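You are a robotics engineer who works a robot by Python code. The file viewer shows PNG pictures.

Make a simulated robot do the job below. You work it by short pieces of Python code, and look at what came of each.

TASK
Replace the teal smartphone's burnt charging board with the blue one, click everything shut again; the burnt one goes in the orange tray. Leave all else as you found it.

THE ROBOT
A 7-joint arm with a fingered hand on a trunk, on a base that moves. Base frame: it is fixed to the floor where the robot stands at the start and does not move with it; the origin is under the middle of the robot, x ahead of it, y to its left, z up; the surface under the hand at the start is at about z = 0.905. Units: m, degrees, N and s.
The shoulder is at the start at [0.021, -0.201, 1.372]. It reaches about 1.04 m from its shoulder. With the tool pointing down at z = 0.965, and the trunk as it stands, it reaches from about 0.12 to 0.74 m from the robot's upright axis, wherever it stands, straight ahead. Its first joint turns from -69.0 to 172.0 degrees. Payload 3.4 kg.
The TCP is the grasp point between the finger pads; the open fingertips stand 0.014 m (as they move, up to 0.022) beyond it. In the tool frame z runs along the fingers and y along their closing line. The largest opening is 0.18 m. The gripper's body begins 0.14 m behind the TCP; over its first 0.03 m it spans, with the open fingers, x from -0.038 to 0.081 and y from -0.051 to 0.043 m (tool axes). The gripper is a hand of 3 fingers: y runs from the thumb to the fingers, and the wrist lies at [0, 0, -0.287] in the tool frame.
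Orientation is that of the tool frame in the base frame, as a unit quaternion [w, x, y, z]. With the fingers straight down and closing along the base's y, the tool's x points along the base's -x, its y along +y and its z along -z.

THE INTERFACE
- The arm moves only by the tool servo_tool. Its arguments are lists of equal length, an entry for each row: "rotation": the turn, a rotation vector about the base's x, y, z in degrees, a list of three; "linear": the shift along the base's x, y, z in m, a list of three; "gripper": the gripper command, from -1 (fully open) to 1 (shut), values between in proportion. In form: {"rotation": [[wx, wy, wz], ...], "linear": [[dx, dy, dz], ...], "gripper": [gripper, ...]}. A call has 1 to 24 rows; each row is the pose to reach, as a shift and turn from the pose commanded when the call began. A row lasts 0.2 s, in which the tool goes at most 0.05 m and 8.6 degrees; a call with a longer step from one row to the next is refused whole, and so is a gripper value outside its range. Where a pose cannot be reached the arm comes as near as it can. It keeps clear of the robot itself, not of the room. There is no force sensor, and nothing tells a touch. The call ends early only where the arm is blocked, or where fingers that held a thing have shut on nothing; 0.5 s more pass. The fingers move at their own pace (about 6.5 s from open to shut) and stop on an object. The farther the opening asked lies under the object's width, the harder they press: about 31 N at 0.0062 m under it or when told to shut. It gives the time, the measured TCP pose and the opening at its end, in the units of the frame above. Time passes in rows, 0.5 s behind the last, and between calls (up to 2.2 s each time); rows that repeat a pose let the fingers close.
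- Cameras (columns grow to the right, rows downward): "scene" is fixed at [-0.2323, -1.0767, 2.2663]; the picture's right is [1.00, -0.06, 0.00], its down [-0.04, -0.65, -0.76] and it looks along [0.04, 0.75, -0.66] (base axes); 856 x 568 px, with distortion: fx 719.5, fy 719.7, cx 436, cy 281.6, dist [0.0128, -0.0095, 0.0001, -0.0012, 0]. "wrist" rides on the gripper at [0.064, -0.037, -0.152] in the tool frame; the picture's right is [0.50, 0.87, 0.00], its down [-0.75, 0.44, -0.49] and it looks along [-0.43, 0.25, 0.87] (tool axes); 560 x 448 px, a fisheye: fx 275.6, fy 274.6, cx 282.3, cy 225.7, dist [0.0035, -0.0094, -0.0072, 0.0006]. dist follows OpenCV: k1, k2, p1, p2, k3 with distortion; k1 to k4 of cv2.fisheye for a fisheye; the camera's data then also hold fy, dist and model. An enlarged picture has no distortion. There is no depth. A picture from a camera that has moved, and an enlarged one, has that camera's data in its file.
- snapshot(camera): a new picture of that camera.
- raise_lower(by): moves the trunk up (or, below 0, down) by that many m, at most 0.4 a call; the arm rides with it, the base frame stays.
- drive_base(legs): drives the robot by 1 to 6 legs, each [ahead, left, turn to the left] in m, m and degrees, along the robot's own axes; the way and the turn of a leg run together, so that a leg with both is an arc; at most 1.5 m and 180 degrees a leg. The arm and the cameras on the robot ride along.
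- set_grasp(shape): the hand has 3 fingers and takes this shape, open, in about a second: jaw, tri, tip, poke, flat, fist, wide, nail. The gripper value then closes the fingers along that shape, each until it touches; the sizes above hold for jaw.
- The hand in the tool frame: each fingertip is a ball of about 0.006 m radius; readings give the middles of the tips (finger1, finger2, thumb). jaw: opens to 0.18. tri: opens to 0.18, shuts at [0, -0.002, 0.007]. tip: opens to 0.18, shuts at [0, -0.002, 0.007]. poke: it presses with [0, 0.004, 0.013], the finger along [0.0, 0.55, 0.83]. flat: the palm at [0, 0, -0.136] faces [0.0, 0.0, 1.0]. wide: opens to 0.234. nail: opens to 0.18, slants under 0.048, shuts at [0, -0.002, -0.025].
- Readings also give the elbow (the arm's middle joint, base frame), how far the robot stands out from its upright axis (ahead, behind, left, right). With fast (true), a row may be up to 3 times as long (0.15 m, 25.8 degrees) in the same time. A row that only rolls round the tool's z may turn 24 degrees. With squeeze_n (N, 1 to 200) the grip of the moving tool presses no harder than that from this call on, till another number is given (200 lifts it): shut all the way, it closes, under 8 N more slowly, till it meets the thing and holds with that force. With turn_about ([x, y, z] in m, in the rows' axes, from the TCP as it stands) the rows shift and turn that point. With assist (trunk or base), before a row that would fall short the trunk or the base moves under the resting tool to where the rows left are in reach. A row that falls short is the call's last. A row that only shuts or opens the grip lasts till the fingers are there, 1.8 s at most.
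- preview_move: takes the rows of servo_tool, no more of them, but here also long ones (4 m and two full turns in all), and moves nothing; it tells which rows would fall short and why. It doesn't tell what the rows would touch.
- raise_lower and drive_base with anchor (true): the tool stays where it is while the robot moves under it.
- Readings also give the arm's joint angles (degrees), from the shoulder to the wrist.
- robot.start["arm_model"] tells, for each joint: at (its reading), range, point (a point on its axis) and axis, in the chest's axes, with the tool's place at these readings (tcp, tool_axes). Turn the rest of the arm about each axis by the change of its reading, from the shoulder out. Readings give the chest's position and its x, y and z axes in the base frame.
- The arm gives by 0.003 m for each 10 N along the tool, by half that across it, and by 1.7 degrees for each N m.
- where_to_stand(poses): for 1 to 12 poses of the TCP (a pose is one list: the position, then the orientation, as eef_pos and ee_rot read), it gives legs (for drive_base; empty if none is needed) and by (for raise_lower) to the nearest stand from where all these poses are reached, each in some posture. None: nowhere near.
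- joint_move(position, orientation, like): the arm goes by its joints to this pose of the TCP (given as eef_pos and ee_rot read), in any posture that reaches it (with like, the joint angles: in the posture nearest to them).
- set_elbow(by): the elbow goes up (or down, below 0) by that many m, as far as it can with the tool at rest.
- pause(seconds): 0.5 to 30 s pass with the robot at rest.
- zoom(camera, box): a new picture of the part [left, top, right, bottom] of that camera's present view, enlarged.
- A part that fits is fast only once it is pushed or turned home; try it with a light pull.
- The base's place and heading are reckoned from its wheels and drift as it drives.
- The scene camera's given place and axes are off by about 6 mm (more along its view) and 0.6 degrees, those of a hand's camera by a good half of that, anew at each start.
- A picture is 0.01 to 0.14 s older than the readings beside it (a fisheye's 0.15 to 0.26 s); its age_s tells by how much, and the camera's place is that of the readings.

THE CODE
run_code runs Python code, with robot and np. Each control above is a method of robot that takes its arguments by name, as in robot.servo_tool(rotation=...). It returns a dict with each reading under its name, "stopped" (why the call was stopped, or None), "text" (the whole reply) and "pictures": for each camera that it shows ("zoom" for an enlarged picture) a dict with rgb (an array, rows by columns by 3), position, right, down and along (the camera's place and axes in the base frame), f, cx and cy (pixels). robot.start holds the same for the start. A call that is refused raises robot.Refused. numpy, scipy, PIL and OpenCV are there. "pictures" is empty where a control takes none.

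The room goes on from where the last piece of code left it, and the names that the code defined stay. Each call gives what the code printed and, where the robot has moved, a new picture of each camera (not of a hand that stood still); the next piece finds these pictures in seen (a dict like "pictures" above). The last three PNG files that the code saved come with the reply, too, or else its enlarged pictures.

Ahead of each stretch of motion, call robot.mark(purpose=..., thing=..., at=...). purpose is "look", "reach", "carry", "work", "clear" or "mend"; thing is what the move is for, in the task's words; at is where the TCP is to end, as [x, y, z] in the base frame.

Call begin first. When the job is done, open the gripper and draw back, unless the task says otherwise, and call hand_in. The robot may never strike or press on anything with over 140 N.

Request:
begin()

```text
The code runs in /workdir/runs/start0.
t: 0.0
eef_pos: [0.3541, -0.3384, 1.1277]
ee_rot: [-0.001, 0.0, 1.0, 0.001]
opening: 0.1798
shape: jaw
fingertips: [[0.0834, 0.0477, 0.0072], [-0.0828, 0.048, 0.0071], [0.0003, -0.0958, 0.0071]]
joint angles: [-17.0, 108.9, 14.1, 121.8, -76.6, 77.5, 125.5]
elbow: [0.0911, -0.5627, 1.4886]
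trunk travel left (down, up): [-0.477, 0.065]
robot x, y, heading: [0.0022, -0.0022, 0.1]
stands out: [0.447, 0.256, 0.237, 0.654]
chest position: [0.002, -0.0072, 1.3723]
chest axes: [[1.0, 0.0, -0.0038], [0.0, 1.0, 0.0056], [0.0038, -0.0056, 1.0]]
at 0 s; pictures: scene, wrist
```

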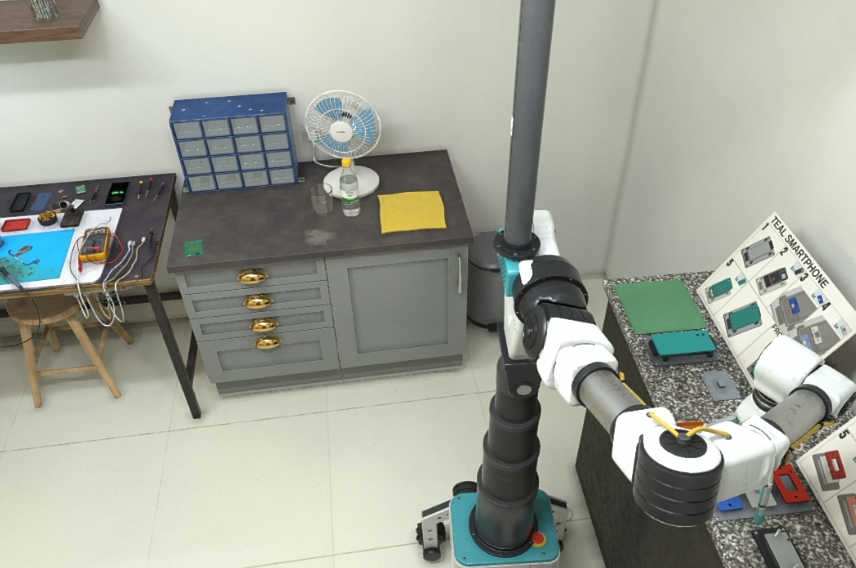

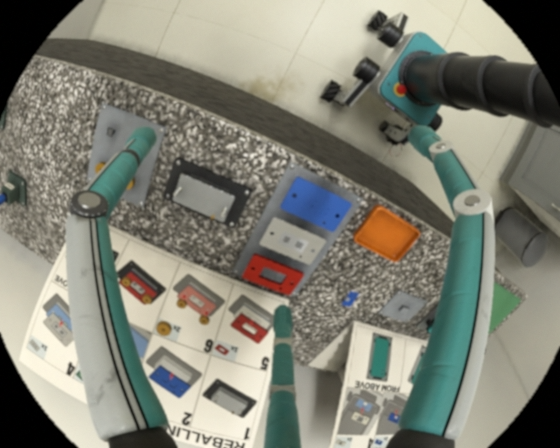

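```python
import numpy as np, cv2
from PIL import Image
print(robot.start.keys())
print(robot.start['arm_model'])
for k,v in robot.start['pictures'].items():
    print(k,{kk:vv for kk,vv in v.items() if kk!='rgb'})
def Z(cam,box,name):
    r=robot.zoom(camera=cam,box=box)
    p=r['pictures']['zoom']
    Image.fromarray(p['rgb']).save(name+'.png')
    return p
z1=Z('scene',[690,200,856,380],'z1')
z2=Z('scene',[610,270,770,430],'z2')
print({kk:vv for kk,vv in z1.items() if kk!='rgb'}, z1['rgb'].shape)
```

```text
dict_keys(['stopped', 'text', 't', 'eef_pos', 'ee_rot', 'opening', 'shape', 'fingertips', 'joint angles', 'elbow', 'trunk travel left (down, up)', 'robot x, y, heading', 'stands out', 'chest position', 'chest axes', 'pictures', 'arm_model'])
{'at': [-16.98, 108.94, 14.08, 121.82, -76.62, 77.47, 125.47], 'range': [[-66.0, 170.0], [-23.0, 147.0], [-147.0, 147.0], [2.0, 144.0], [-164.0, 164.0], [-115.0, 115.0], [-172.0, 172.0]], 'point': [[0.0179, -0.1184, 0.0013], [0.0178, -0.1933, 0.0017], [0.0287, -0.3023, 0.0381], [0.0861, -0.554, 0.1212], [0.1959, -0.5143, 0.1039], [0.3496, -0.3239, 0.0503], [0.3498, -0.3244, -0.0047]], 'axis': [[0.0, -1.0, 0.0056], [-0.9569, 0.0016, 0.2905], [0.0943, -0.9441, 0.3159], [0.0337, 0.3201, 0.9468], [0.7957, 0.5646, -0.2192], [-0.5805, 0.8142, -0.0102], [0.0041, -0.0096, -0.9999]], 'slides': [False, False, False, False, False, False, False], 'tcp': [0.3508, -0.3267, -0.2369], 'tool_axes': [[-1.0, -0.0003, -0.0041], [-0.0003, 1.0, -0.0096], [0.0041, -0.0096, -0.9999]]}
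scene {'position': array([-0.2323, -1.0767,  2.2663]), 'right': array([ 0.9983, -0.0583,  0.    ]), 'down': array([-0.0383, -0.6545, -0.7551]), 'along': array([ 0.0441,  0.7538, -0.6556]), 'f': 719.5, 'cx': 436.0, 'cy': 281.6, 'fy': 719.7, 'dist': array([ 0.0128, -0.0095,  0.0001, -0.0012,  0.    ]), 'model': 'radial', 'age_s': 0.041}
wrist {'position': array([ 0.2913, -0.3778,  1.2808]), 'right': array([-0.5011,  0.8654,  0.001 ]), 'down': array([0.754 , 0.4359, 0.4915]), 'along': array([ 0.4249,  0.247 , -0.8708]), 'f': 275.6, 'cx': 282.3, 'cy': 225.7, 'fy': 274.6, 'dist': array([ 0.0035, -0.0094, -0.0072,  0.0006]), 'model': 'fisheye', 'age_s': 0.185}
{'position': array([-0.2323, -1.0767,  2.2663]), 'right': array([ 0.9983, -0.0583,  0.    ]), 'down': array([-0.0383, -0.6545, -0.7551]), 'along': array([ 0.0441,  0.7538, -0.6556]), 'f': 2275.3, 'cx': -526.7, 'cy': 257.6, 'age_s': 0.041} (569, 856, 3)
at 0 s; pictures: z1.png, z2.png
```

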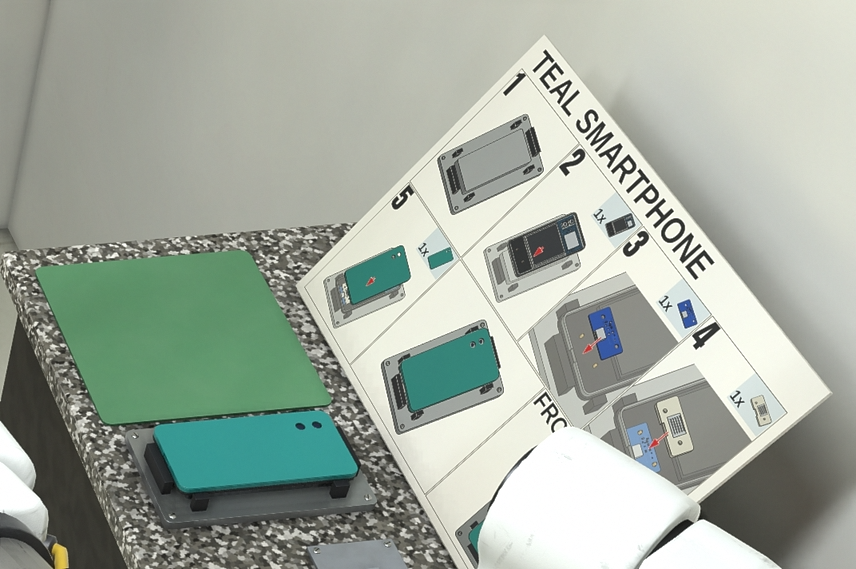

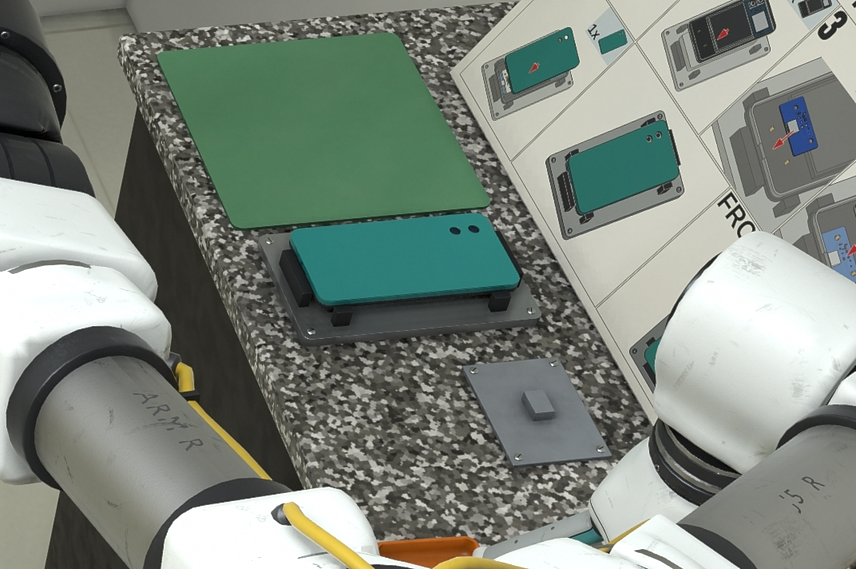

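```python
z1=Z('scene',[762,275,850,360],'z1')
z2=Z('scene',[700,232,820,340],'z2')
z3=Z('wrist',[320,190,450,350],'z3')
```

```text
at 0 s; pictures: z1.png, z2.png, z3.png
```

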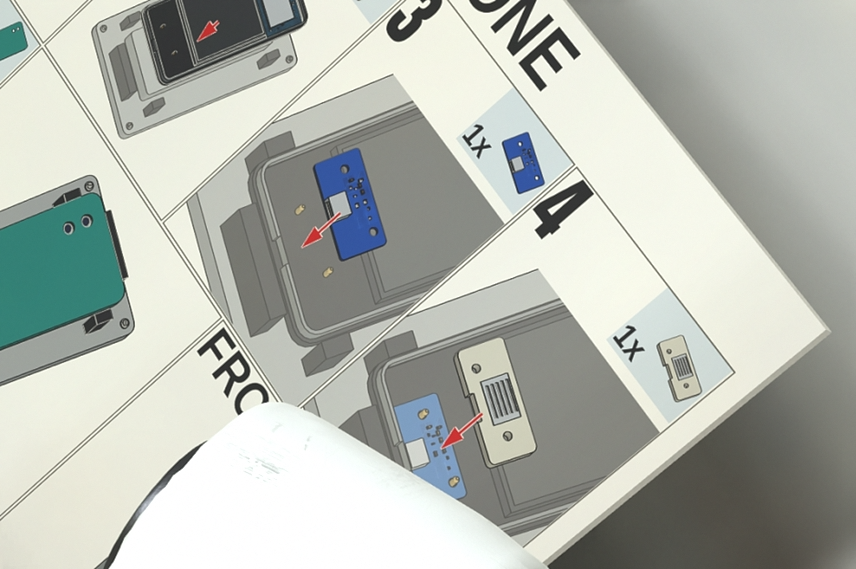

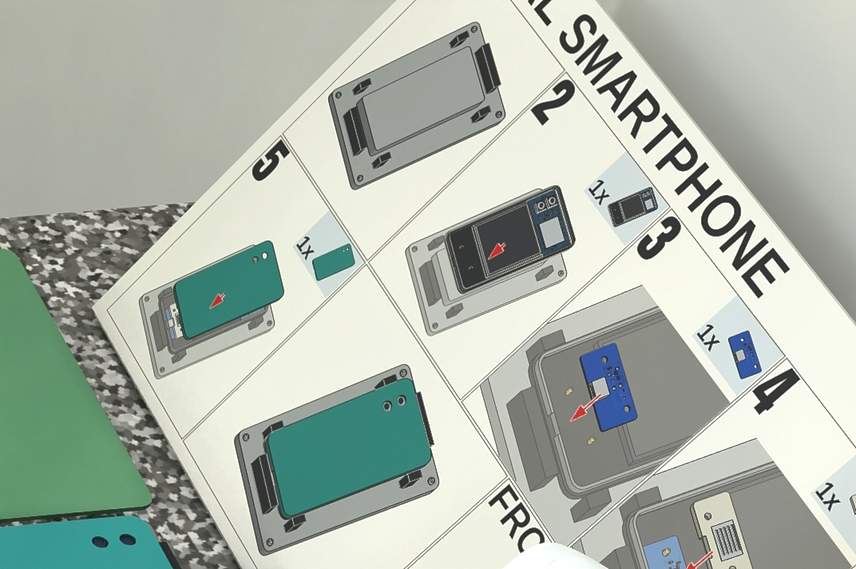

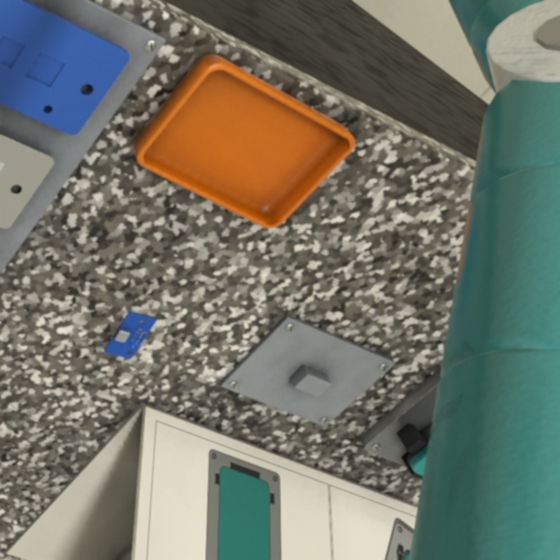

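```python
from scipy.spatial.transform import Rotation as Rot
def ray(p,u,v):
    f=p['f']; fy=p.get('fy',f)
    K=np.array([[f,0,p['cx']],[0,fy,p['cy']],[0,0,1.]])
    pt=np.array([[[u,v]]],float)
    m=p.get('model')
    if m=='fisheye':
        xy=cv2.fisheye.undistortPoints(pt,K,np.array(p['dist'],float))[0,0]
    elif m is not None and 'dist' in p:
        xy=cv2.undistortPoints(pt,K,np.array(p['dist'],float))[0,0]
    else:
        xy=np.array([(u-p['cx'])/f,(v-p['cy'])/fy])
    d=xy[0]*np.array(p['right'])+xy[1]*np.array(p['down'])+np.array(p['along'])
    return np.array(p['position'],float),d/np.linalg.norm(d)
def onz(p,u,v,z):
    o,d=ray(p,u,v); return o+d*(z-o[2])/d[2]
def proj(p,X):
    X=np.atleast_2d(np.array(X,float))-np.array(p['position'])
    c=np.stack([X@p['right'],X@p['down'],X@p['along']],-1)
    f=p['f']; fy=p.get('fy',f)
    x=c[:,0]/c[:,2]; y=c[:,1]/c[:,2]
    m=p.get('model')
    if m=='fisheye':
        r=np.hypot(c[:,0],c[:,1]); th=np.arctan2(r,c[:,2]); k=p['dist']
        td=th*(1+k[0]*th**2+k[1]*th**4+k[2]*th**6+k[3]*th**8)
        x=c[:,0]/np.maximum(r,1e-12)*td; y=c[:,1]/np.maximum(r,1e-12)*td
    elif m is not None and 'dist' in p:
        k1,k2,p1,p2,k3=p['dist']; r2=x*x+y*y; g=1+k1*r2+k2*r2**2+k3*r2**3
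        x,y=x*g+2*p1*x*y+p2*(r2+2*x*x), y*g+p1*(r2+2*y*y)+2*p2*x*y
    return np.stack([f*x+p['cx'],fy*y+p['cy']],-1)
def tri(obs):
    A=np.zeros((3,3));b=np.zeros(3)
    rs=[ray(*o) for o in obs]
    for o,d in rs:
        M=np.eye(3)-np.outer(d,d);A+=M;b+=M@o
    X=np.linalg.solve(A,b)
    return X,[np.linalg.norm(np.cross(X-o,d)) for o,d in rs]
np.set_printoptions(precision=4,suppress=True,linewidth=160)
zs=Z('scene',[635,305,735,375],'z1')
zw=z3
print('tray',[onz(zw,u,v,0.92) for u,v in [(211,55),(356,143),(271,228),(134,155)]])
print('board',[onz(zw,u,v,0.907) for u,v in [(131,312),(157,319),(131,358),(105,351)]])
print('plate',[onz(zw,u,v,0.909) for u,v in [(290,326),(384,367),(323,420),(233,383)]])
print('post',onz(zw,313,382,0.92))
zs2=Z('scene',[610,270,770,430],'z2')
print('plate',[onz(zs2,u,v,0.909) for u,v in [(473,371),(553,365),(600,450),(518,457)]])
print('jig',[onz(zs2,u,v,0.911) for u,v in [(268,241),(310,332),(530,311)]])
print('phone',[onz(zs2,u,v,0.935) for u,v in [(287,228),(485,210),(524,284),(319,302)]])
print('mat',[onz(zs2,u,v,0.907) for u,v in [(157,52),(398,31),(492,207),(234,229)]])
print('sheet',[onz(zs2,u,v,0.905) for u,v in [(452,70),(655,422)]])
print('edge',[onz(zs2,u,v,0.905) for u,v in [(121,36),(310,480)]])
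```

```text
tray [array([ 0.3641, -0.169 ,  0.92  ]), array([ 0.3654, -0.0667,  0.92  ]), array([ 0.432, -0.067,  0.92 ]), array([ 0.4318, -0.1661,  0.92  ])]
board [array([ 0.5329, -0.0873,  0.907 ]), array([ 0.5294, -0.0691,  0.907 ]), array([ 0.5658, -0.0622,  0.907 ]), array([ 0.5692, -0.0811,  0.907 ])]
plate [array([0.49  , 0.0074, 0.909 ]), array([0.4864, 0.0877, 0.909 ]), array([0.5454, 0.0897, 0.909 ]), array([0.5486, 0.0104, 0.909 ])]
post [0.5139 0.0439 0.92  ]
plate [array([0.5051, 0.0912, 0.909 ]), array([0.5633, 0.0934, 0.909 ]), array([0.5675, 0.0158, 0.909 ]), array([0.5094, 0.013 , 0.909 ])]
jig [array([0.3956, 0.224 , 0.911 ]), array([0.4003, 0.1326, 0.911 ]), array([0.5643, 0.1434, 0.911 ])]
phone [array([0.402 , 0.2132, 0.935 ]), array([0.553 , 0.2231, 0.935 ]), array([0.5553, 0.1478, 0.935 ]), array([0.4038, 0.1391, 0.935 ])]
mat [array([0.3672, 0.4431, 0.907 ]), array([0.5693, 0.4573, 0.907 ]), array([0.5759, 0.2533, 0.907 ]), array([0.3755, 0.2416, 0.907 ])]
sheet [array([0.5986, 0.41  , 0.905 ]), array([0.6172, 0.0412, 0.905 ])]
edge [array([0.3437, 0.4665, 0.905 ]), array([0.3639, 0.0048, 0.905 ])]
at 0 s; pictures: z1.png, z2.png
```

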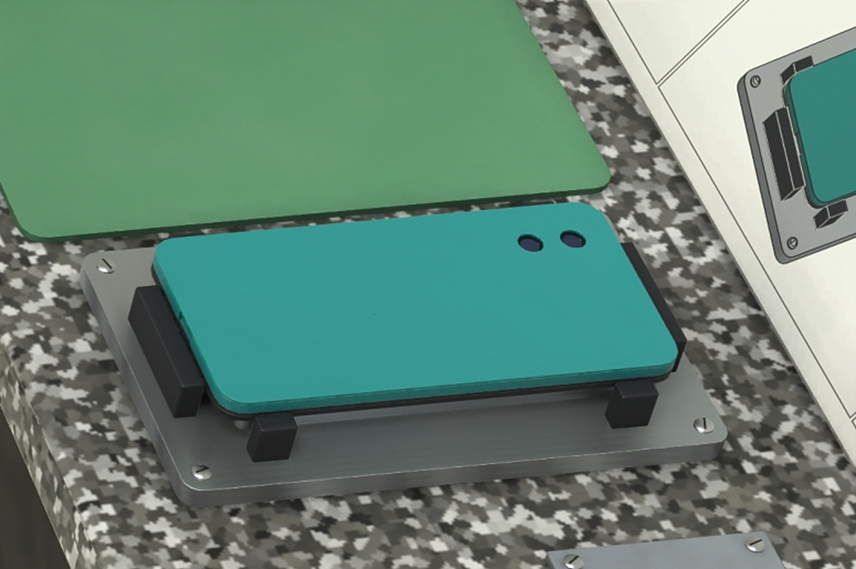

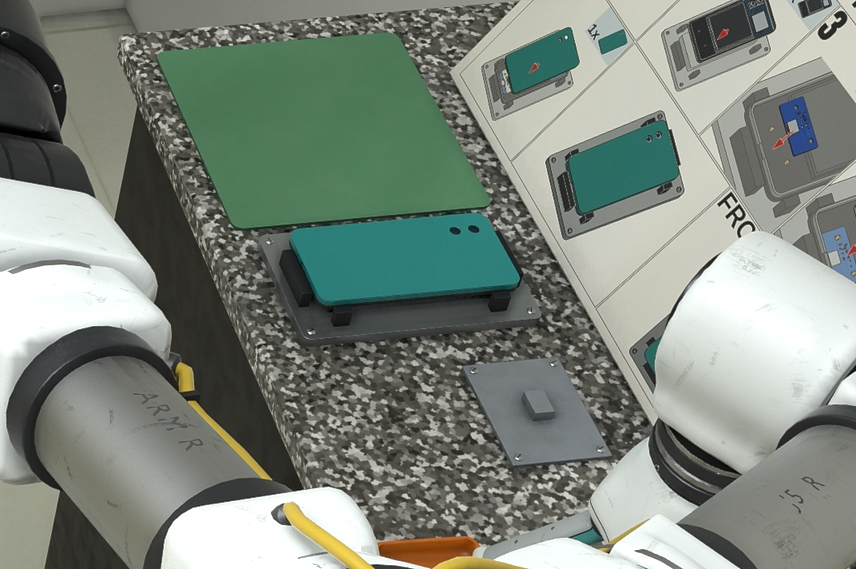

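```python
R0=Rot.from_quat([0,1,0,0])  # xyzw : tool down
def Ryaw(yaw): return Rot.from_euler('z',yaw,degrees=True)*R0
def q_wxyz(R):
    q=R.as_quat(); return [float(q[3]),float(q[0]),float(q[1]),float(q[2])]
def R_from(q): return Rot.from_quat([q[1],q[2],q[3],q[0]])
poses=[]
for P,y in [((0.46,0.19,0.94),3),((0.46,0.19,1.05),3),((0.45,0.36,0.92),3),((0.45,0.36,1.0),3),((0.40,0.18,0.91),-87),((0.40,0.18,0.91),93),((0.4,-0.117,0.92),-87),((0.55,-0.075,0.89),10),((0.52,0.05,0.92),-87)]:
    poses.append(list(P)+q_wxyz(Ryaw(y)))
print(robot.where_to_stand(poses=poses)['text'])
p0=np.array(robot.start['eef_pos'])
for P,y in [((0.46,0.19,1.05),3),((0.45,0.36,0.92),3),((0.40,0.18,0.91),-87),((0.40,0.18,0.91),93),((0.40,0.18,0.91),179),((0.40,0.18,0.91),-177)]:
    r=robot.preview_move(rotation=[[0,0,y]],linear=[list(np.array(P)-p0)],gripper=[-1])
    print(P,y,r['text'])
```

```text
legs: [[0.075, 0.075, 0.0]]
by: -0.1
(0.46, 0.19, 1.05) 3 would fall short: row 1 (row 1: joint 1, 2 at its end (1 is at the shoulder); short by 0.256 m and 1.0 degrees; another posture of the arm reaches the last pose; with assist the robot looks for a place from which the rows are in reach)
fingertips at the last pose, as now bent (base frame): [[0.374, 0.234, 1.045], [0.54, 0.243, 1.045], [0.464, 0.095, 1.045]]
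(0.45, 0.36, 0.92) 3 would fall short: row 1 (row 1: joint 1, 2 at its end (1 is at the shoulder); short by 0.454 m and 2.0 degrees; no clear posture reaches the last pose from here; it does with the base 0.071 m ahead and 0.071 to the left; it does with the tool turned by [15.0, 1.0, 0.0] degrees about the base axes; with assist the robot looks for a place from which the rows are in reach)
fingertips at the last pose, as now bent (base frame): [[0.364, 0.404, 0.915], [0.53, 0.413, 0.915], [0.454, 0.265, 0.915]]
(0.4, 0.18, 0.91) -87 would fall short: row 1 (row 1: joint 2, 7 at its end (1 is at the shoulder); short by 0.386 m and 60.0 degrees; another posture of the arm reaches the last pose; with assist the robot looks for a place from which the rows are in reach)
fingertips at the last pose, as now bent (base frame): [[0.443, 0.266, 0.905], [0.452, 0.1, 0.905], [0.304, 0.176, 0.905]]
(0.4, 0.18, 0.91) 93 would fall short: row 1 (row 1: joint 1, 2 at its end (1 is at the shoulder); short by 0.287 m and 47.0 degrees; another posture of the arm reaches the last pose; with assist the robot looks for a place from which the rows are in reach)
fingertips at the last pose, as now bent (base frame): [[0.356, 0.095, 0.905], [0.347, 0.261, 0.905], [0.495, 0.186, 0.905]]
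(0.4, 0.18, 0.91) 179 would fall short: row 1 (row 1: joint 1, 2 at its end (1 is at the shoulder); short by 0.287 m and 91.0 degrees; another posture of the arm reaches the last pose; with assist the robot looks for a place from which the rows are in reach)
fingertips at the last pose, as now bent (base frame): [[0.482, 0.131, 0.905], [0.316, 0.134, 0.905], [0.401, 0.277, 0.905]]
(0.4, 0.18, 0.91) -177 would fall short: row 1 (row 1: joint 2, 7 at its end (1 is at the shoulder); short by 0.435 m and 137.0 degrees; another posture of the arm reaches the last pose; with assist the robot looks for a place from which the rows are in reach)
fingertips at the last pose, as now bent (base frame): [[0.485, 0.137, 0.905], [0.319, 0.128, 0.905], [0.394, 0.277, 0.905]]
at 0 s; pictures: scene, wrist
```

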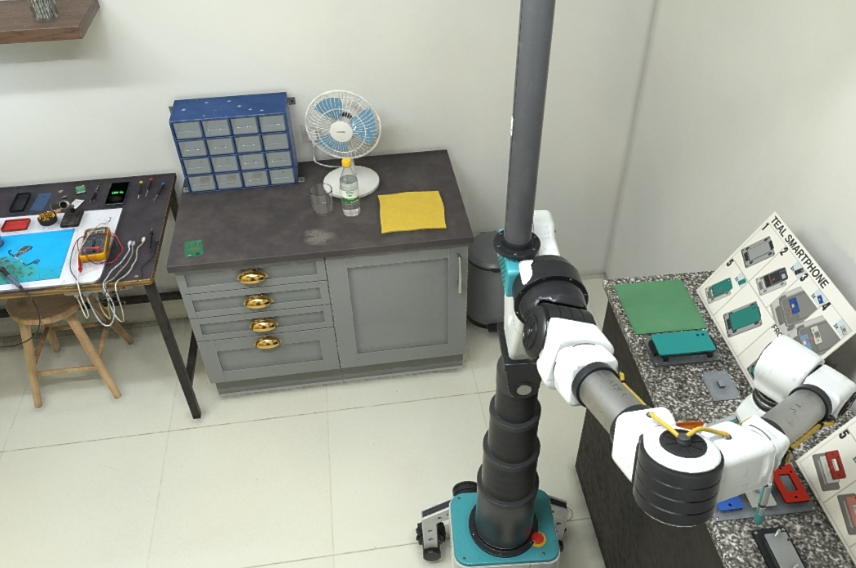

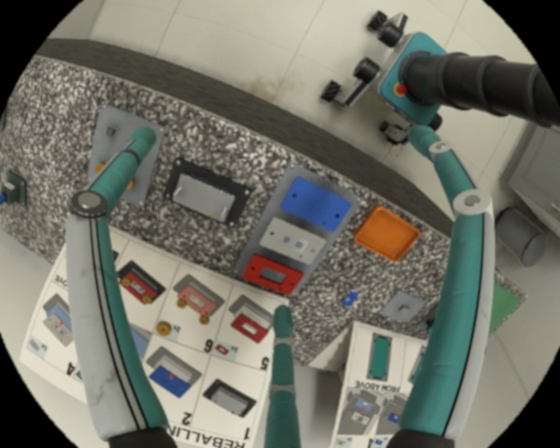

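```python
S=robot.start['pictures']['scene']
print('cab',onz(S,465,367,0),onz(S,219,396,0),'bin',onz(S,490,332,0),onz(S,470,320,0))
print('cab top',onz(S,473,238,0.9),onz(S,473,238,0.75))
print('counter foot',onz(S,576,468,0),onz(S,603,566,0))
print('wheels',onz(S,433,561,0),onz(S,465,495,0),onz(S,557,545,0))
am=robot.start['arm_model']
AT=np.array(am['at']);PT=np.array(am['point']);AX=np.array(am['axis']);RG=np.array(am['range'])
def fk(q):
    R=Rot.identity();t=np.zeros(3);pts=[];axs=[]
    for i in range(7):
        p=R.apply(PT[i])+t;a=R.apply(AX[i]);pts.append(p);axs.append(a)
        Ri=Rot.from_rotvec(a/np.linalg.norm(a)*np.radians(q[i]-AT[i]))
        R=Ri*R;t=Ri.apply(t-p)+p
    return R.apply(am['tcp'])+t,R*Rot.from_matrix(np.array(am['tool_axes']).T),np.array(pts),np.array(axs)
def ik(P,R,q0):
    q=np.array(q0,float)
    for it in range(200):
        p,Rr,pts,axs=fk(q)
        e=np.r_[P-p,(R*Rr.inv()).as_rotvec()*0.3]
        if np.linalg.norm(e)<1e-4:break
        J=np.array([np.r_[np.cross(axs[i],p-pts[i]),axs[i]*0.3] for i in range(7)]).T
        e=e*min(1,0.03/np.linalg.norm(e))
        q+=np.degrees(J.T@np.linalg.solve(J@J.T+1e-4*np.eye(6),e))
        q=np.clip(q,RG[:,0],RG[:,1])
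    return q,np.linalg.norm(e),pts[3]
for L in [0.35,0.42]:
    print('L',L)
    for P,y in [((0.46,0.19,1.05),3),((0.46,0.19,0.94),3),((0.45,0.36,0.92),3),((0.40,0.18,0.90),93),((0.40,-0.117,0.90),93),((0.55,-0.075,0.89),179)]:
        r=robot.preview_move(rotation=[[0,0,y]],linear=[list(np.array(P)-p0-[0,L,0])],gripper=[-1])
        print(P,y,r['text'].split('fingertips')[0].strip())
        q,e,el=ik(np.array(P)-[0,L,1.372],Ryaw(y),AT); print('    ',q.round(0),round(e,4),el)
```

```text
cab [0.0104 0.9725 0.    ] [-0.9989  0.8744  0.    ] bin [0.1399 1.174  0.    ] [0.0583 1.2555 0.    ]
cab top [-0.0133  0.6942  0.9   ] [0.0108 0.8886 0.75  ]
counter foot [0.376  0.4495 0.    ] [0.387  0.0693 0.    ]
wheels [-0.1719  0.1193  0.    ] [-0.044   0.3605  0.    ] [0.2492 0.1515 0.    ]
L 0.35
(0.46, 0.19, 1.05) 3 every row is in reach
     [-54. 144.  34. 107. -67.  53. 136.] 0.0 [ 0.2955 -0.4026  0.1695]
(0.46, 0.19, 0.94) 3 would fall short: row 1 (row 1: joint 1, 2 at its end (1 is at the shoulder); short by 0.009 m and 0.0 degrees; another posture of the arm reaches the last pose; with assist the robot looks for a place from which the rows are in reach)
     [-66. 147.  32. 102. -74.  43. 140.] 0.0182 [ 0.332  -0.3878  0.1136]
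(0.45, 0.36, 0.92) 3 would fall short: row 1 (row 1: joint 1, 2 at its end (1 is at the shoulder); short by 0.144 m and 1.0 degrees; another posture of the arm reaches the last pose; with assist the robot looks for a place from which the rows are in reach)
     [-66. 147.  48. 100. -81.  50. 161.] 0.03 [ 0.333  -0.382   0.1204]
(0.4, 0.18, 0.9) 93 would fall short: row 1 (row 1: joint 1, 2 at its end (1 is at the shoulder); short by 0.017 m and 5.0 degrees; another posture of the arm reaches the last pose; with assist the robot looks for a place from which the rows are in reach)
     [-66. 147.  28. 110. -85.  37.  62.] 0.03 [ 0.3314 -0.3897  0.1119]
(0.4, -0.117, 0.9) 93 every row is in reach
     [-58. 108.  17.  94. -80.  48.   9.] 0.0 [ 0.1434 -0.5556  0.047 ]
(0.55, -0.075, 0.89) 179 would fall short: row 1 (row 1: joint 1, 2 at its end (1 is at the shoulder); short by 0.004 m and 2.0 degrees; another posture of the arm reaches the last pose; with assist the robot looks for a place from which the rows are in reach)
     [ -66.  142.    3.   75.  -27.   35. -101.] 0.03 [ 0.3096 -0.4269  0.0984]
L 0.42
(0.46, 0.19, 1.05) 3 every row is in reach
     [-51. 135.  30. 107. -69.  55. 128.] 0.0 [ 0.2578 -0.4515  0.1592]
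(0.46, 0.19, 0.94) 3 every row is in reach
     [-66. 139.  29. 102. -76.  45. 131.] 0.0 [ 0.3024 -0.4342  0.102 ]
(0.45, 0.36, 0.92) 3 would fall short: row 1 (row 1: joint 1, 2 at its end (1 is at the shoulder); short by 0.09 m and 0.0 degrees; another posture of the arm reaches the last pose; with assist the robot looks for a place from which the rows are in reach)
     [-66. 147.  43. 101. -80.  47. 155.] 0.03 [ 0.3328 -0.384   0.1177]
(0.4, 0.18, 0.9) 93 every row is in reach
     [-66. 139.  23. 109. -85.  37.  51.] 0.0001 [ 0.3033 -0.4347  0.0983]
(0.4, -0.117, 0.9) 93 every row is in reach
     [-56. 104.  15.  85. -75.  50.  -5.] 0.0 [ 0.1213 -0.5636  0.0368]
(0.55, -0.075, 0.89) 179 would fall short: row 1 (row 1: joint 1, 2 at its end (1 is at the shoulder); short by 0.012 m and 6.0 degrees; another posture of the arm reaches the last pose; with assist the robot looks for a place from which the rows are in reach)
     [ -66.  138.    1.   68.  -22.   39. -112.] 0.03 [ 0.2925 -0.4496  0.0908]
at 0 s; pictures: scene, wrist
```

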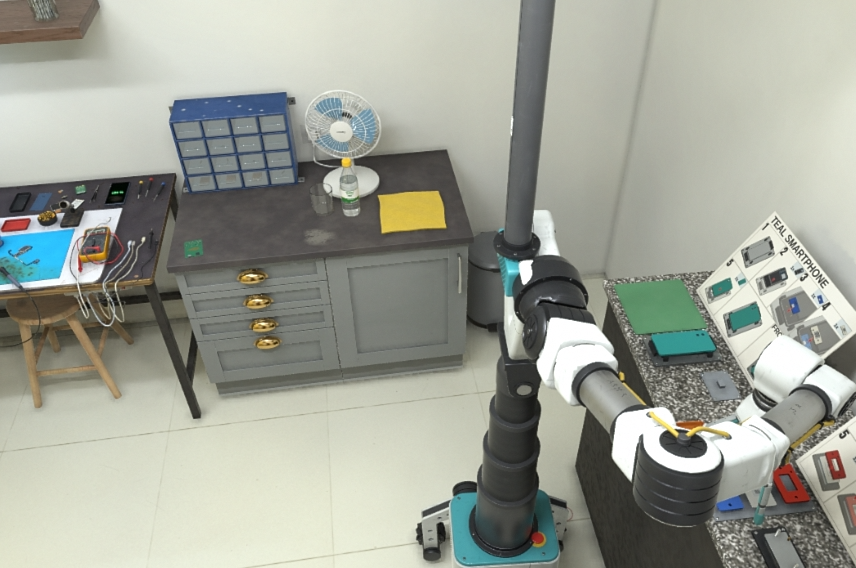

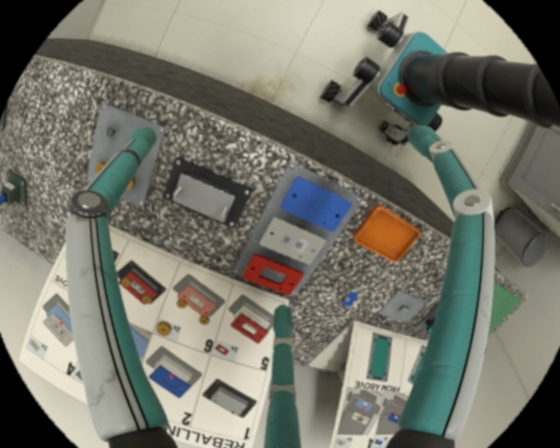

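```python
for L,dz in [(0.45,0.12),(0.45,0.17),(0.5,0.10),(0.5,0.13)]:
    print('L',L,dz)
    for P,y in [((0.46,0.19,1.05),3),((0.46,0.19,0.94),3),((0.45,0.36,0.91),3),((0.40,0.18,0.90),93),((0.40,-0.117,0.90),93),((0.55,-0.075,0.885),179)]:
        r=robot.preview_move(rotation=[[0,0,y]],linear=[list(np.array(P)-p0-[0,L,-dz])],gripper=[-1])
        q,e,el=ik(np.array(P)-[0,L,1.372-dz],Ryaw(y),AT)
        print(P,y,r['text'].split('fingertips')[0].strip()[:90],q.round(0),round(e,4),el)
```

```text
L 0.45 0.12
(0.46, 0.19, 1.05) 3 every row is in reach [-37. 131.  29. 105. -61.  69. 120.] 0.0 [ 0.1966 -0.4744  0.1968]
(0.46, 0.19, 0.94) 3 every row is in reach [-49. 131.  28. 106. -69.  57. 124.] 0.0 [ 0.2365 -0.4708  0.1573]
(0.45, 0.36, 0.91) 3 would fall short: row 1 (row 1: joint 1, 2 at its end (1 is at the shoulder); short by 0.0 [-66. 147.  49. 106. -76.  59. 149.] 0.0047 [ 0.333  -0.3817  0.1208]
(0.4, 0.18, 0.9) 93 every row is in reach [-51. 123.  28. 115. -81.  57.  41.] 0.0 [ 0.2092 -0.5058  0.1233]
(0.4, -0.117, 0.9) 93 every row is in reach [ -7.  82.   6.  87. -97.  88.  -7.] 0.0001 [ 0.0435 -0.5753 -0.048 ]
(0.55, -0.075, 0.885) 179 every row is in reach [-66. 121.  31.  64. -59.  63. -98.] 0.0001 [ 0.2233 -0.5139  0.0653]
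L 0.45 0.17
(0.46, 0.19, 1.05) 3 every row is in reach [-32. 131.  30. 103. -58.  75. 118.] 0.0 [ 0.1823 -0.4716  0.2128]
(0.46, 0.19, 0.94) 3 every row is in reach [-43. 131.  28. 106. -66.  63. 122.] 0.0 [ 0.2171 -0.474   0.1764]
(0.45, 0.36, 0.91) 3 every row is in reach [-60. 147.  49. 107. -70.  62. 146.] 0.0001 [ 0.3185 -0.3818  0.1538]
(0.4, 0.18, 0.9) 93 every row is in reach [-44. 121.  29. 116. -77.  63.  40.] 0.0001 [ 0.187  -0.5128  0.1373]
(0.4, -0.117, 0.9) 93 every row is in reach [ -7.  83.  12.  87. -97.  95.  -7.] 0.0 [ 0.0441 -0.5762 -0.0397]
(0.55, -0.075, 0.885) 179 every row is in reach [-62. 119.  35.  65. -63.  70. -96.] 0.0 [ 0.2092 -0.5199  0.0775]
L 0.5 0.1
(0.46, 0.19, 1.05) 3 every row is in reach [-36. 125.  26. 104. -65.  70. 114.] 0.0 [ 0.1774 -0.4991  0.1752]
(0.46, 0.19, 0.94) 3 every row is in reach [-49. 126.  25. 104. -71.  57. 117.] 0.0 [ 0.2156 -0.4956  0.1379]
(0.45, 0.36, 0.91) 3 every row is in reach [-60. 147.  35. 107. -71.  50. 142.] 0.0001 [ 0.3185 -0.3864  0.1478]
(0.4, 0.18, 0.9) 93 every row is in reach [-49. 117.  24. 112. -83.  57.  34.] 0.0 [ 0.1803 -0.5281  0.1045]
(0.4, -0.117, 0.9) 93 every row is in reach [ -3.  81.   2.  78. -98.  87. -16.] 0.0 [ 0.0466 -0.5734 -0.0594]
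(0.55, -0.075, 0.885) 179 every row is in reach [ -66.  126.   15.   57.  -41.   58. -111.] 0.0002 [ 0.2432 -0.4992  0.0702]
L 0.5 0.13
(0.46, 0.19, 1.05) 3 every row is in reach [-33. 125.  26. 103. -63.  73. 114.] 0.0 [ 0.1692 -0.4978  0.1845]
(0.46, 0.19, 0.94) 3 every row is in reach [-45. 126.  25. 104. -69.  61. 117.] 0.0 [ 0.204  -0.4978  0.1489]
(0.45, 0.36, 0.91) 3 every row is in reach [-56. 147.  35. 108. -68.  51. 140.] 0.0 [ 0.3065 -0.3879  0.1686]
(0.4, 0.18, 0.9) 93 every row is in reach [-45. 116.  24. 113. -81.  61.  33.] 0.0001 [ 0.1662 -0.5325  0.1113]
(0.4, -0.117, 0.9) 93 every row is in reach [ -5.  83.   6.  78. -97.  89. -15.] 0.0001 [ 0.0456 -0.5755 -0.0457]
(0.55, -0.075, 0.885) 179 every row is in reach [ -66.  121.   27.   57.  -53.   65. -107.] 0.0001 [ 0.2238 -0.5138  0.0643]
at 0 s; pictures: scene, wrist
```

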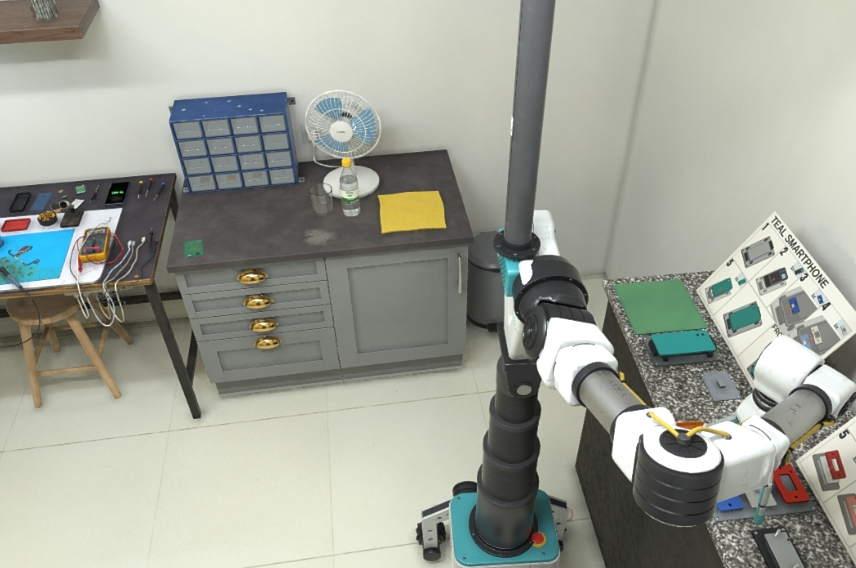

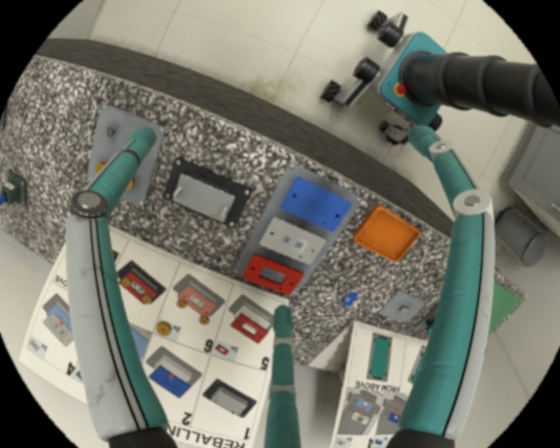

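```python
robot.mark(purpose='reach',thing="the teal smartphone's back cover",at=[0.354,0.162,1.128])
r=robot.drive_base(legs=[[0,0.5,0]])
print(r['text'])
```

```text
t: 3.5
eef_pos: [0.3549, 0.1493, 1.1288]
ee_rot: [-0.001, -0.002, 1.0, 0.001]
opening: 0.1798
shape: jaw
fingertips: [[0.0834, 0.0477, 0.0072], [-0.0828, 0.048, 0.0071], [0.0003, -0.0958, 0.0071]]
joint angles: [-17.1, 109.0, 14.1, 121.8, -76.5, 77.4, 125.4]
elbow: [0.0925, -0.0719, 1.4885]
trunk travel left (down, up): [-0.477, 0.065]
robot x, y, heading: [-0.0005, 0.4876, -0.1]
stands out: [0.447, 0.258, 0.257, 0.654]
chest position: [0.003, 0.4795, 1.3714]
chest axes: [[1.0, 0.0033, -0.0038], [-0.0033, 1.0, 0.0055], [0.0039, -0.0055, 1.0]]
at 4 s; pictures: scene, wrist
```

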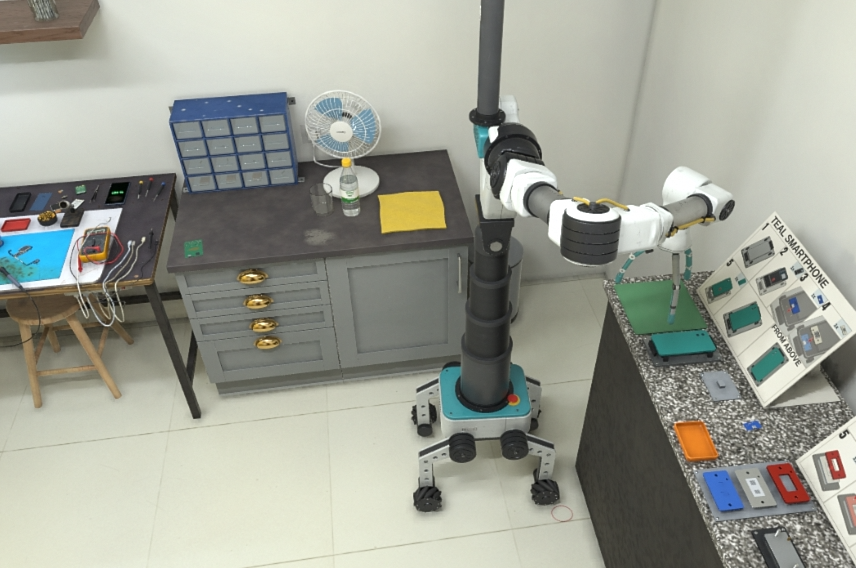

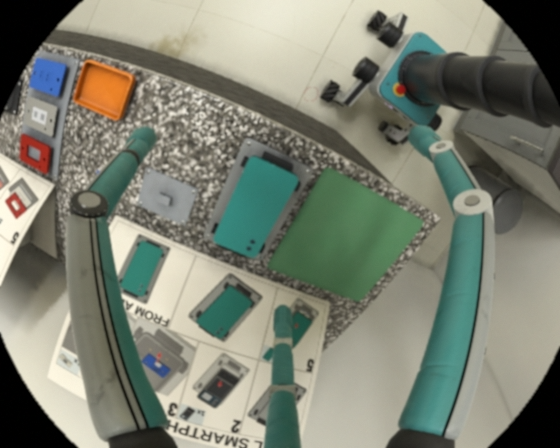

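```python
last=r
A_w=seen['wrist']
A1=Z('wrist',[195,130,325,270],'z1')
A2=Z('scene',[670,360,790,470],'z2')
A3=Z('scene',[745,290,856,400],'z3')
print({kk:vv for kk,vv in A1.items() if kk!='rgb'}, A1['rgb'].shape)
print({kk:vv for kk,vv in A_w.items() if kk!='rgb'})
```

```text
{'position': array([0.2913, 0.1112, 1.2814]), 'right': array([-0.5033,  0.8642,  0.0042]), 'down': array([0.7534, 0.4364, 0.4918]), 'along': array([ 0.4232,  0.2507, -0.8707]), 'f': 1027.1, 'cx': 372.0, 'cy': 386.8, 'age_s': 0.192} (560, 560, 3)
{'position': array([0.2913, 0.1112, 1.2814]), 'right': array([-0.5033,  0.8642,  0.0042]), 'down': array([0.7534, 0.4364, 0.4918]), 'along': array([ 0.4232,  0.2507, -0.8707]), 'f': 275.6, 'cx': 282.3, 'cy': 225.7, 'fy': 274.6, 'dist': array([ 0.0035, -0.0094, -0.0072,  0.0006]), 'model': 'fisheye', 'age_s': 0.192}
at 4 s; pictures: z1.png, z2.png, z3.png
```

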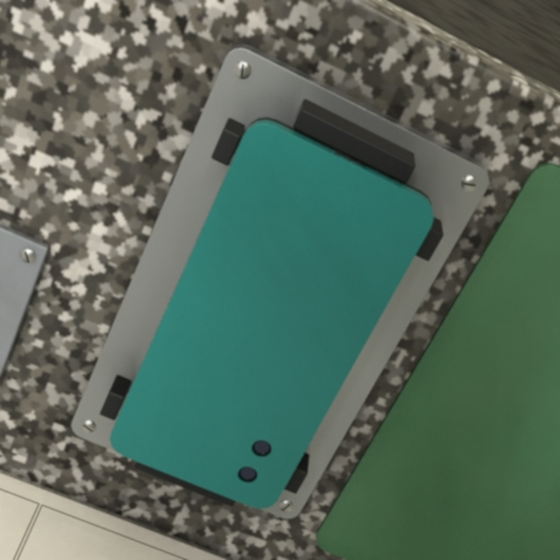

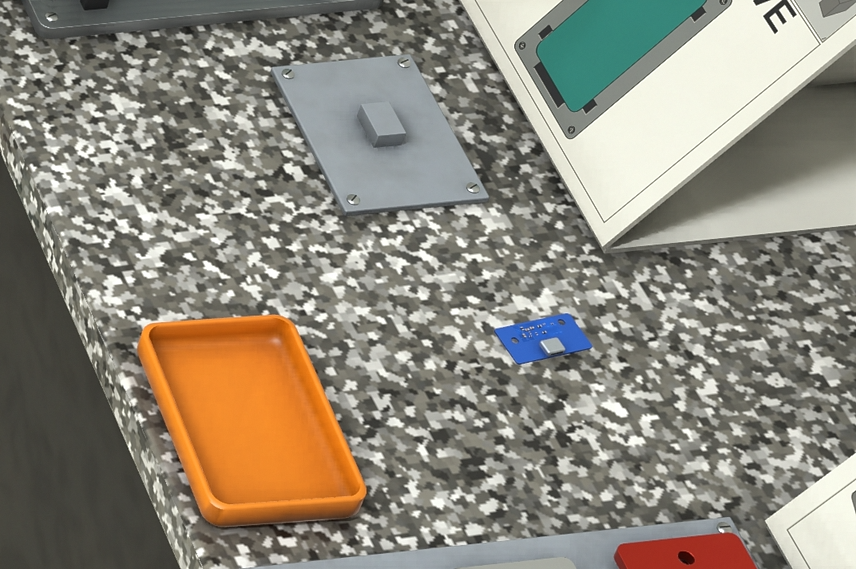

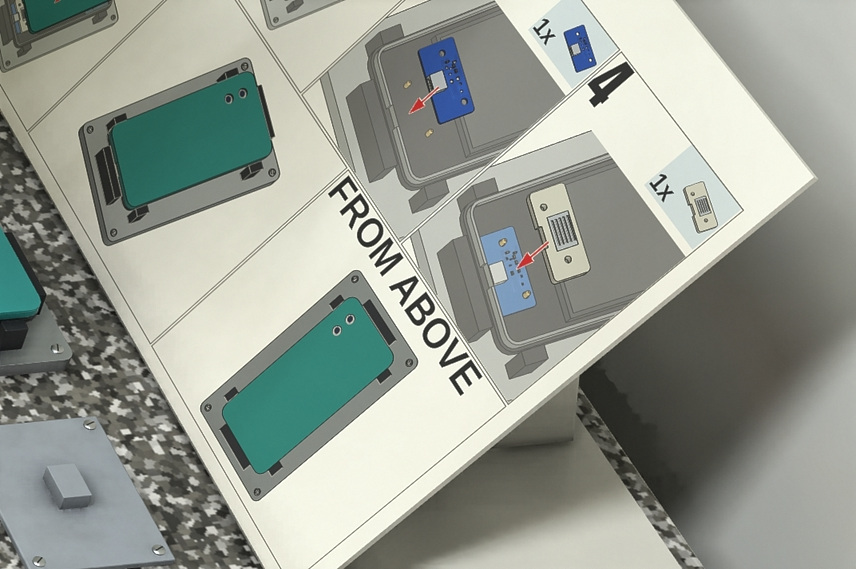

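```python
VIEWS=[]
def keep(tag,r,pics):
    VIEWS.append(dict(tag=tag,pos=np.array(r['eef_pos']),rot=np.array(r['ee_rot']),tips=np.array(r['fingertips']),pics=pics))
def ZZ(box,cam='wrist'): return robot.zoom(camera=cam,box=box)['pictures']['zoom']
keep('A',last,[A1,ZZ([130,90,270,230]),ZZ([270,130,430,290])])
print([onz(A1,u,v,0.911) for u,v in [(243,69),(469,181),(287,504),(90,425)]])
robot.mark(purpose='reach',thing="the teal smartphone's back cover",at=[0.355,0.149,0.999])
last=robot.raise_lower(by=-0.13)
print(last['text'])
```

```text
[array([0.383 , 0.1138, 0.911 ]), array([0.3772, 0.2048, 0.911 ]), array([0.5417, 0.2153, 0.911 ]), array([0.5471, 0.1241, 0.911 ])]
t: 5.8
eef_pos: [0.3563, 0.1492, 0.9994]
ee_rot: [0.0, -0.003, 1.0, 0.002]
opening: 0.1798
shape: jaw
fingertips: [[0.0834, 0.0477, 0.0072], [-0.0828, 0.048, 0.0071], [0.0003, -0.0958, 0.0071]]
joint angles: [-6.3, 119.1, -0.5, 123.9, -70.3, 66.6, 121.8]
elbow: [0.093, -0.0481, 1.4206]
trunk travel left (down, up): [-0.347, 0.195]
robot x, y, heading: [-0.0004, 0.4872, -0.1]
stands out: [0.447, 0.258, 0.257, 0.631]
chest position: [0.0131, 0.4808, 1.2409]
chest axes: [[0.9992, 0.0035, -0.0395], [-0.0033, 1.0, 0.0054], [0.0395, -0.0053, 0.9992]]
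at 6 s; pictures: scene, wrist, 060_zoom.png, 061_zoom.png
```

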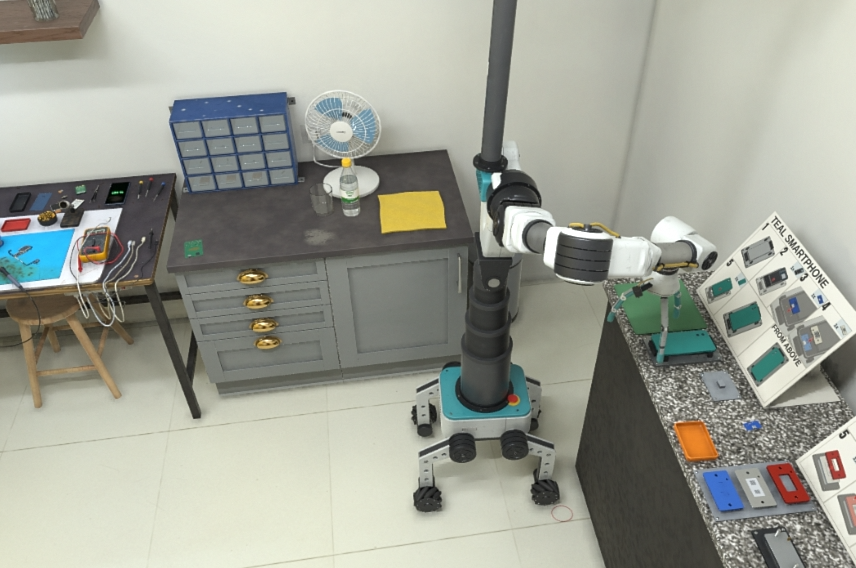

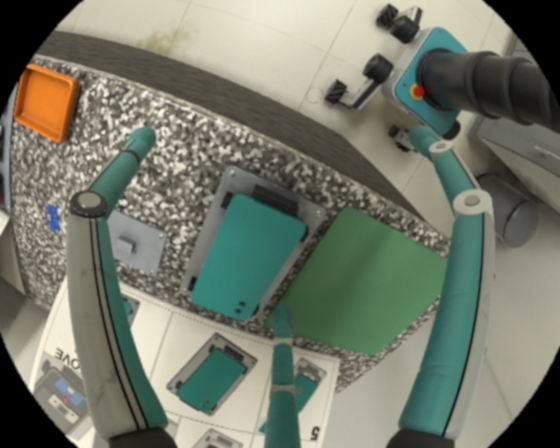

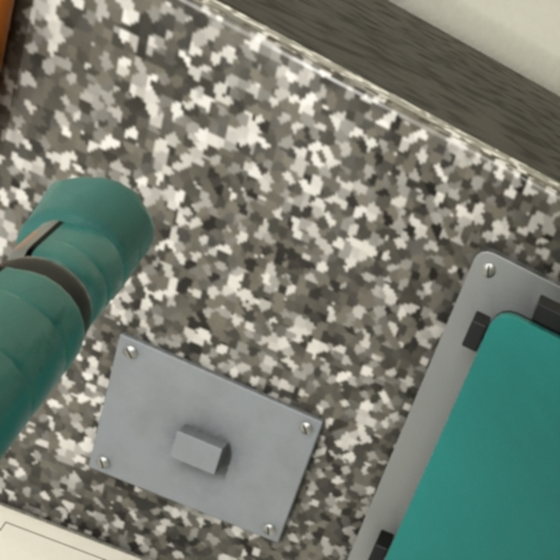

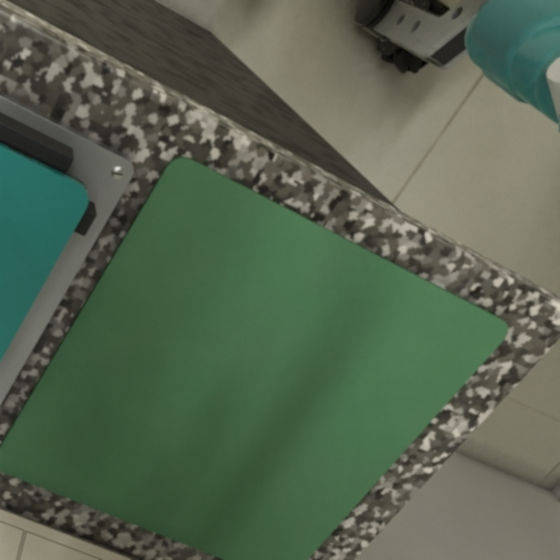

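```python
B1=Z('wrist',[175,160,335,325],'z1')
B2=Z('wrist',[225,160,325,250],'z2')
B3=ZZ([100,130,240,280])
keep('B',last,[B1,B2,B3])
SS=Z('scene',[645,325,720,372],'z3')
print({kk:vv for kk,vv in B1.items() if kk!='rgb'})
```

```text
{'position': array([0.2906, 0.1105, 1.1517]), 'right': array([-0.5045,  0.8634,  0.0012]), 'down': array([0.7505, 0.4379, 0.4949]), 'along': array([ 0.4268,  0.2506, -0.869 ]), 'f': 852.1, 'cx': 377.1, 'cy': 219.2, 'age_s': 0.196}
at 6 s; pictures: z1.png, z2.png, z3.png
```

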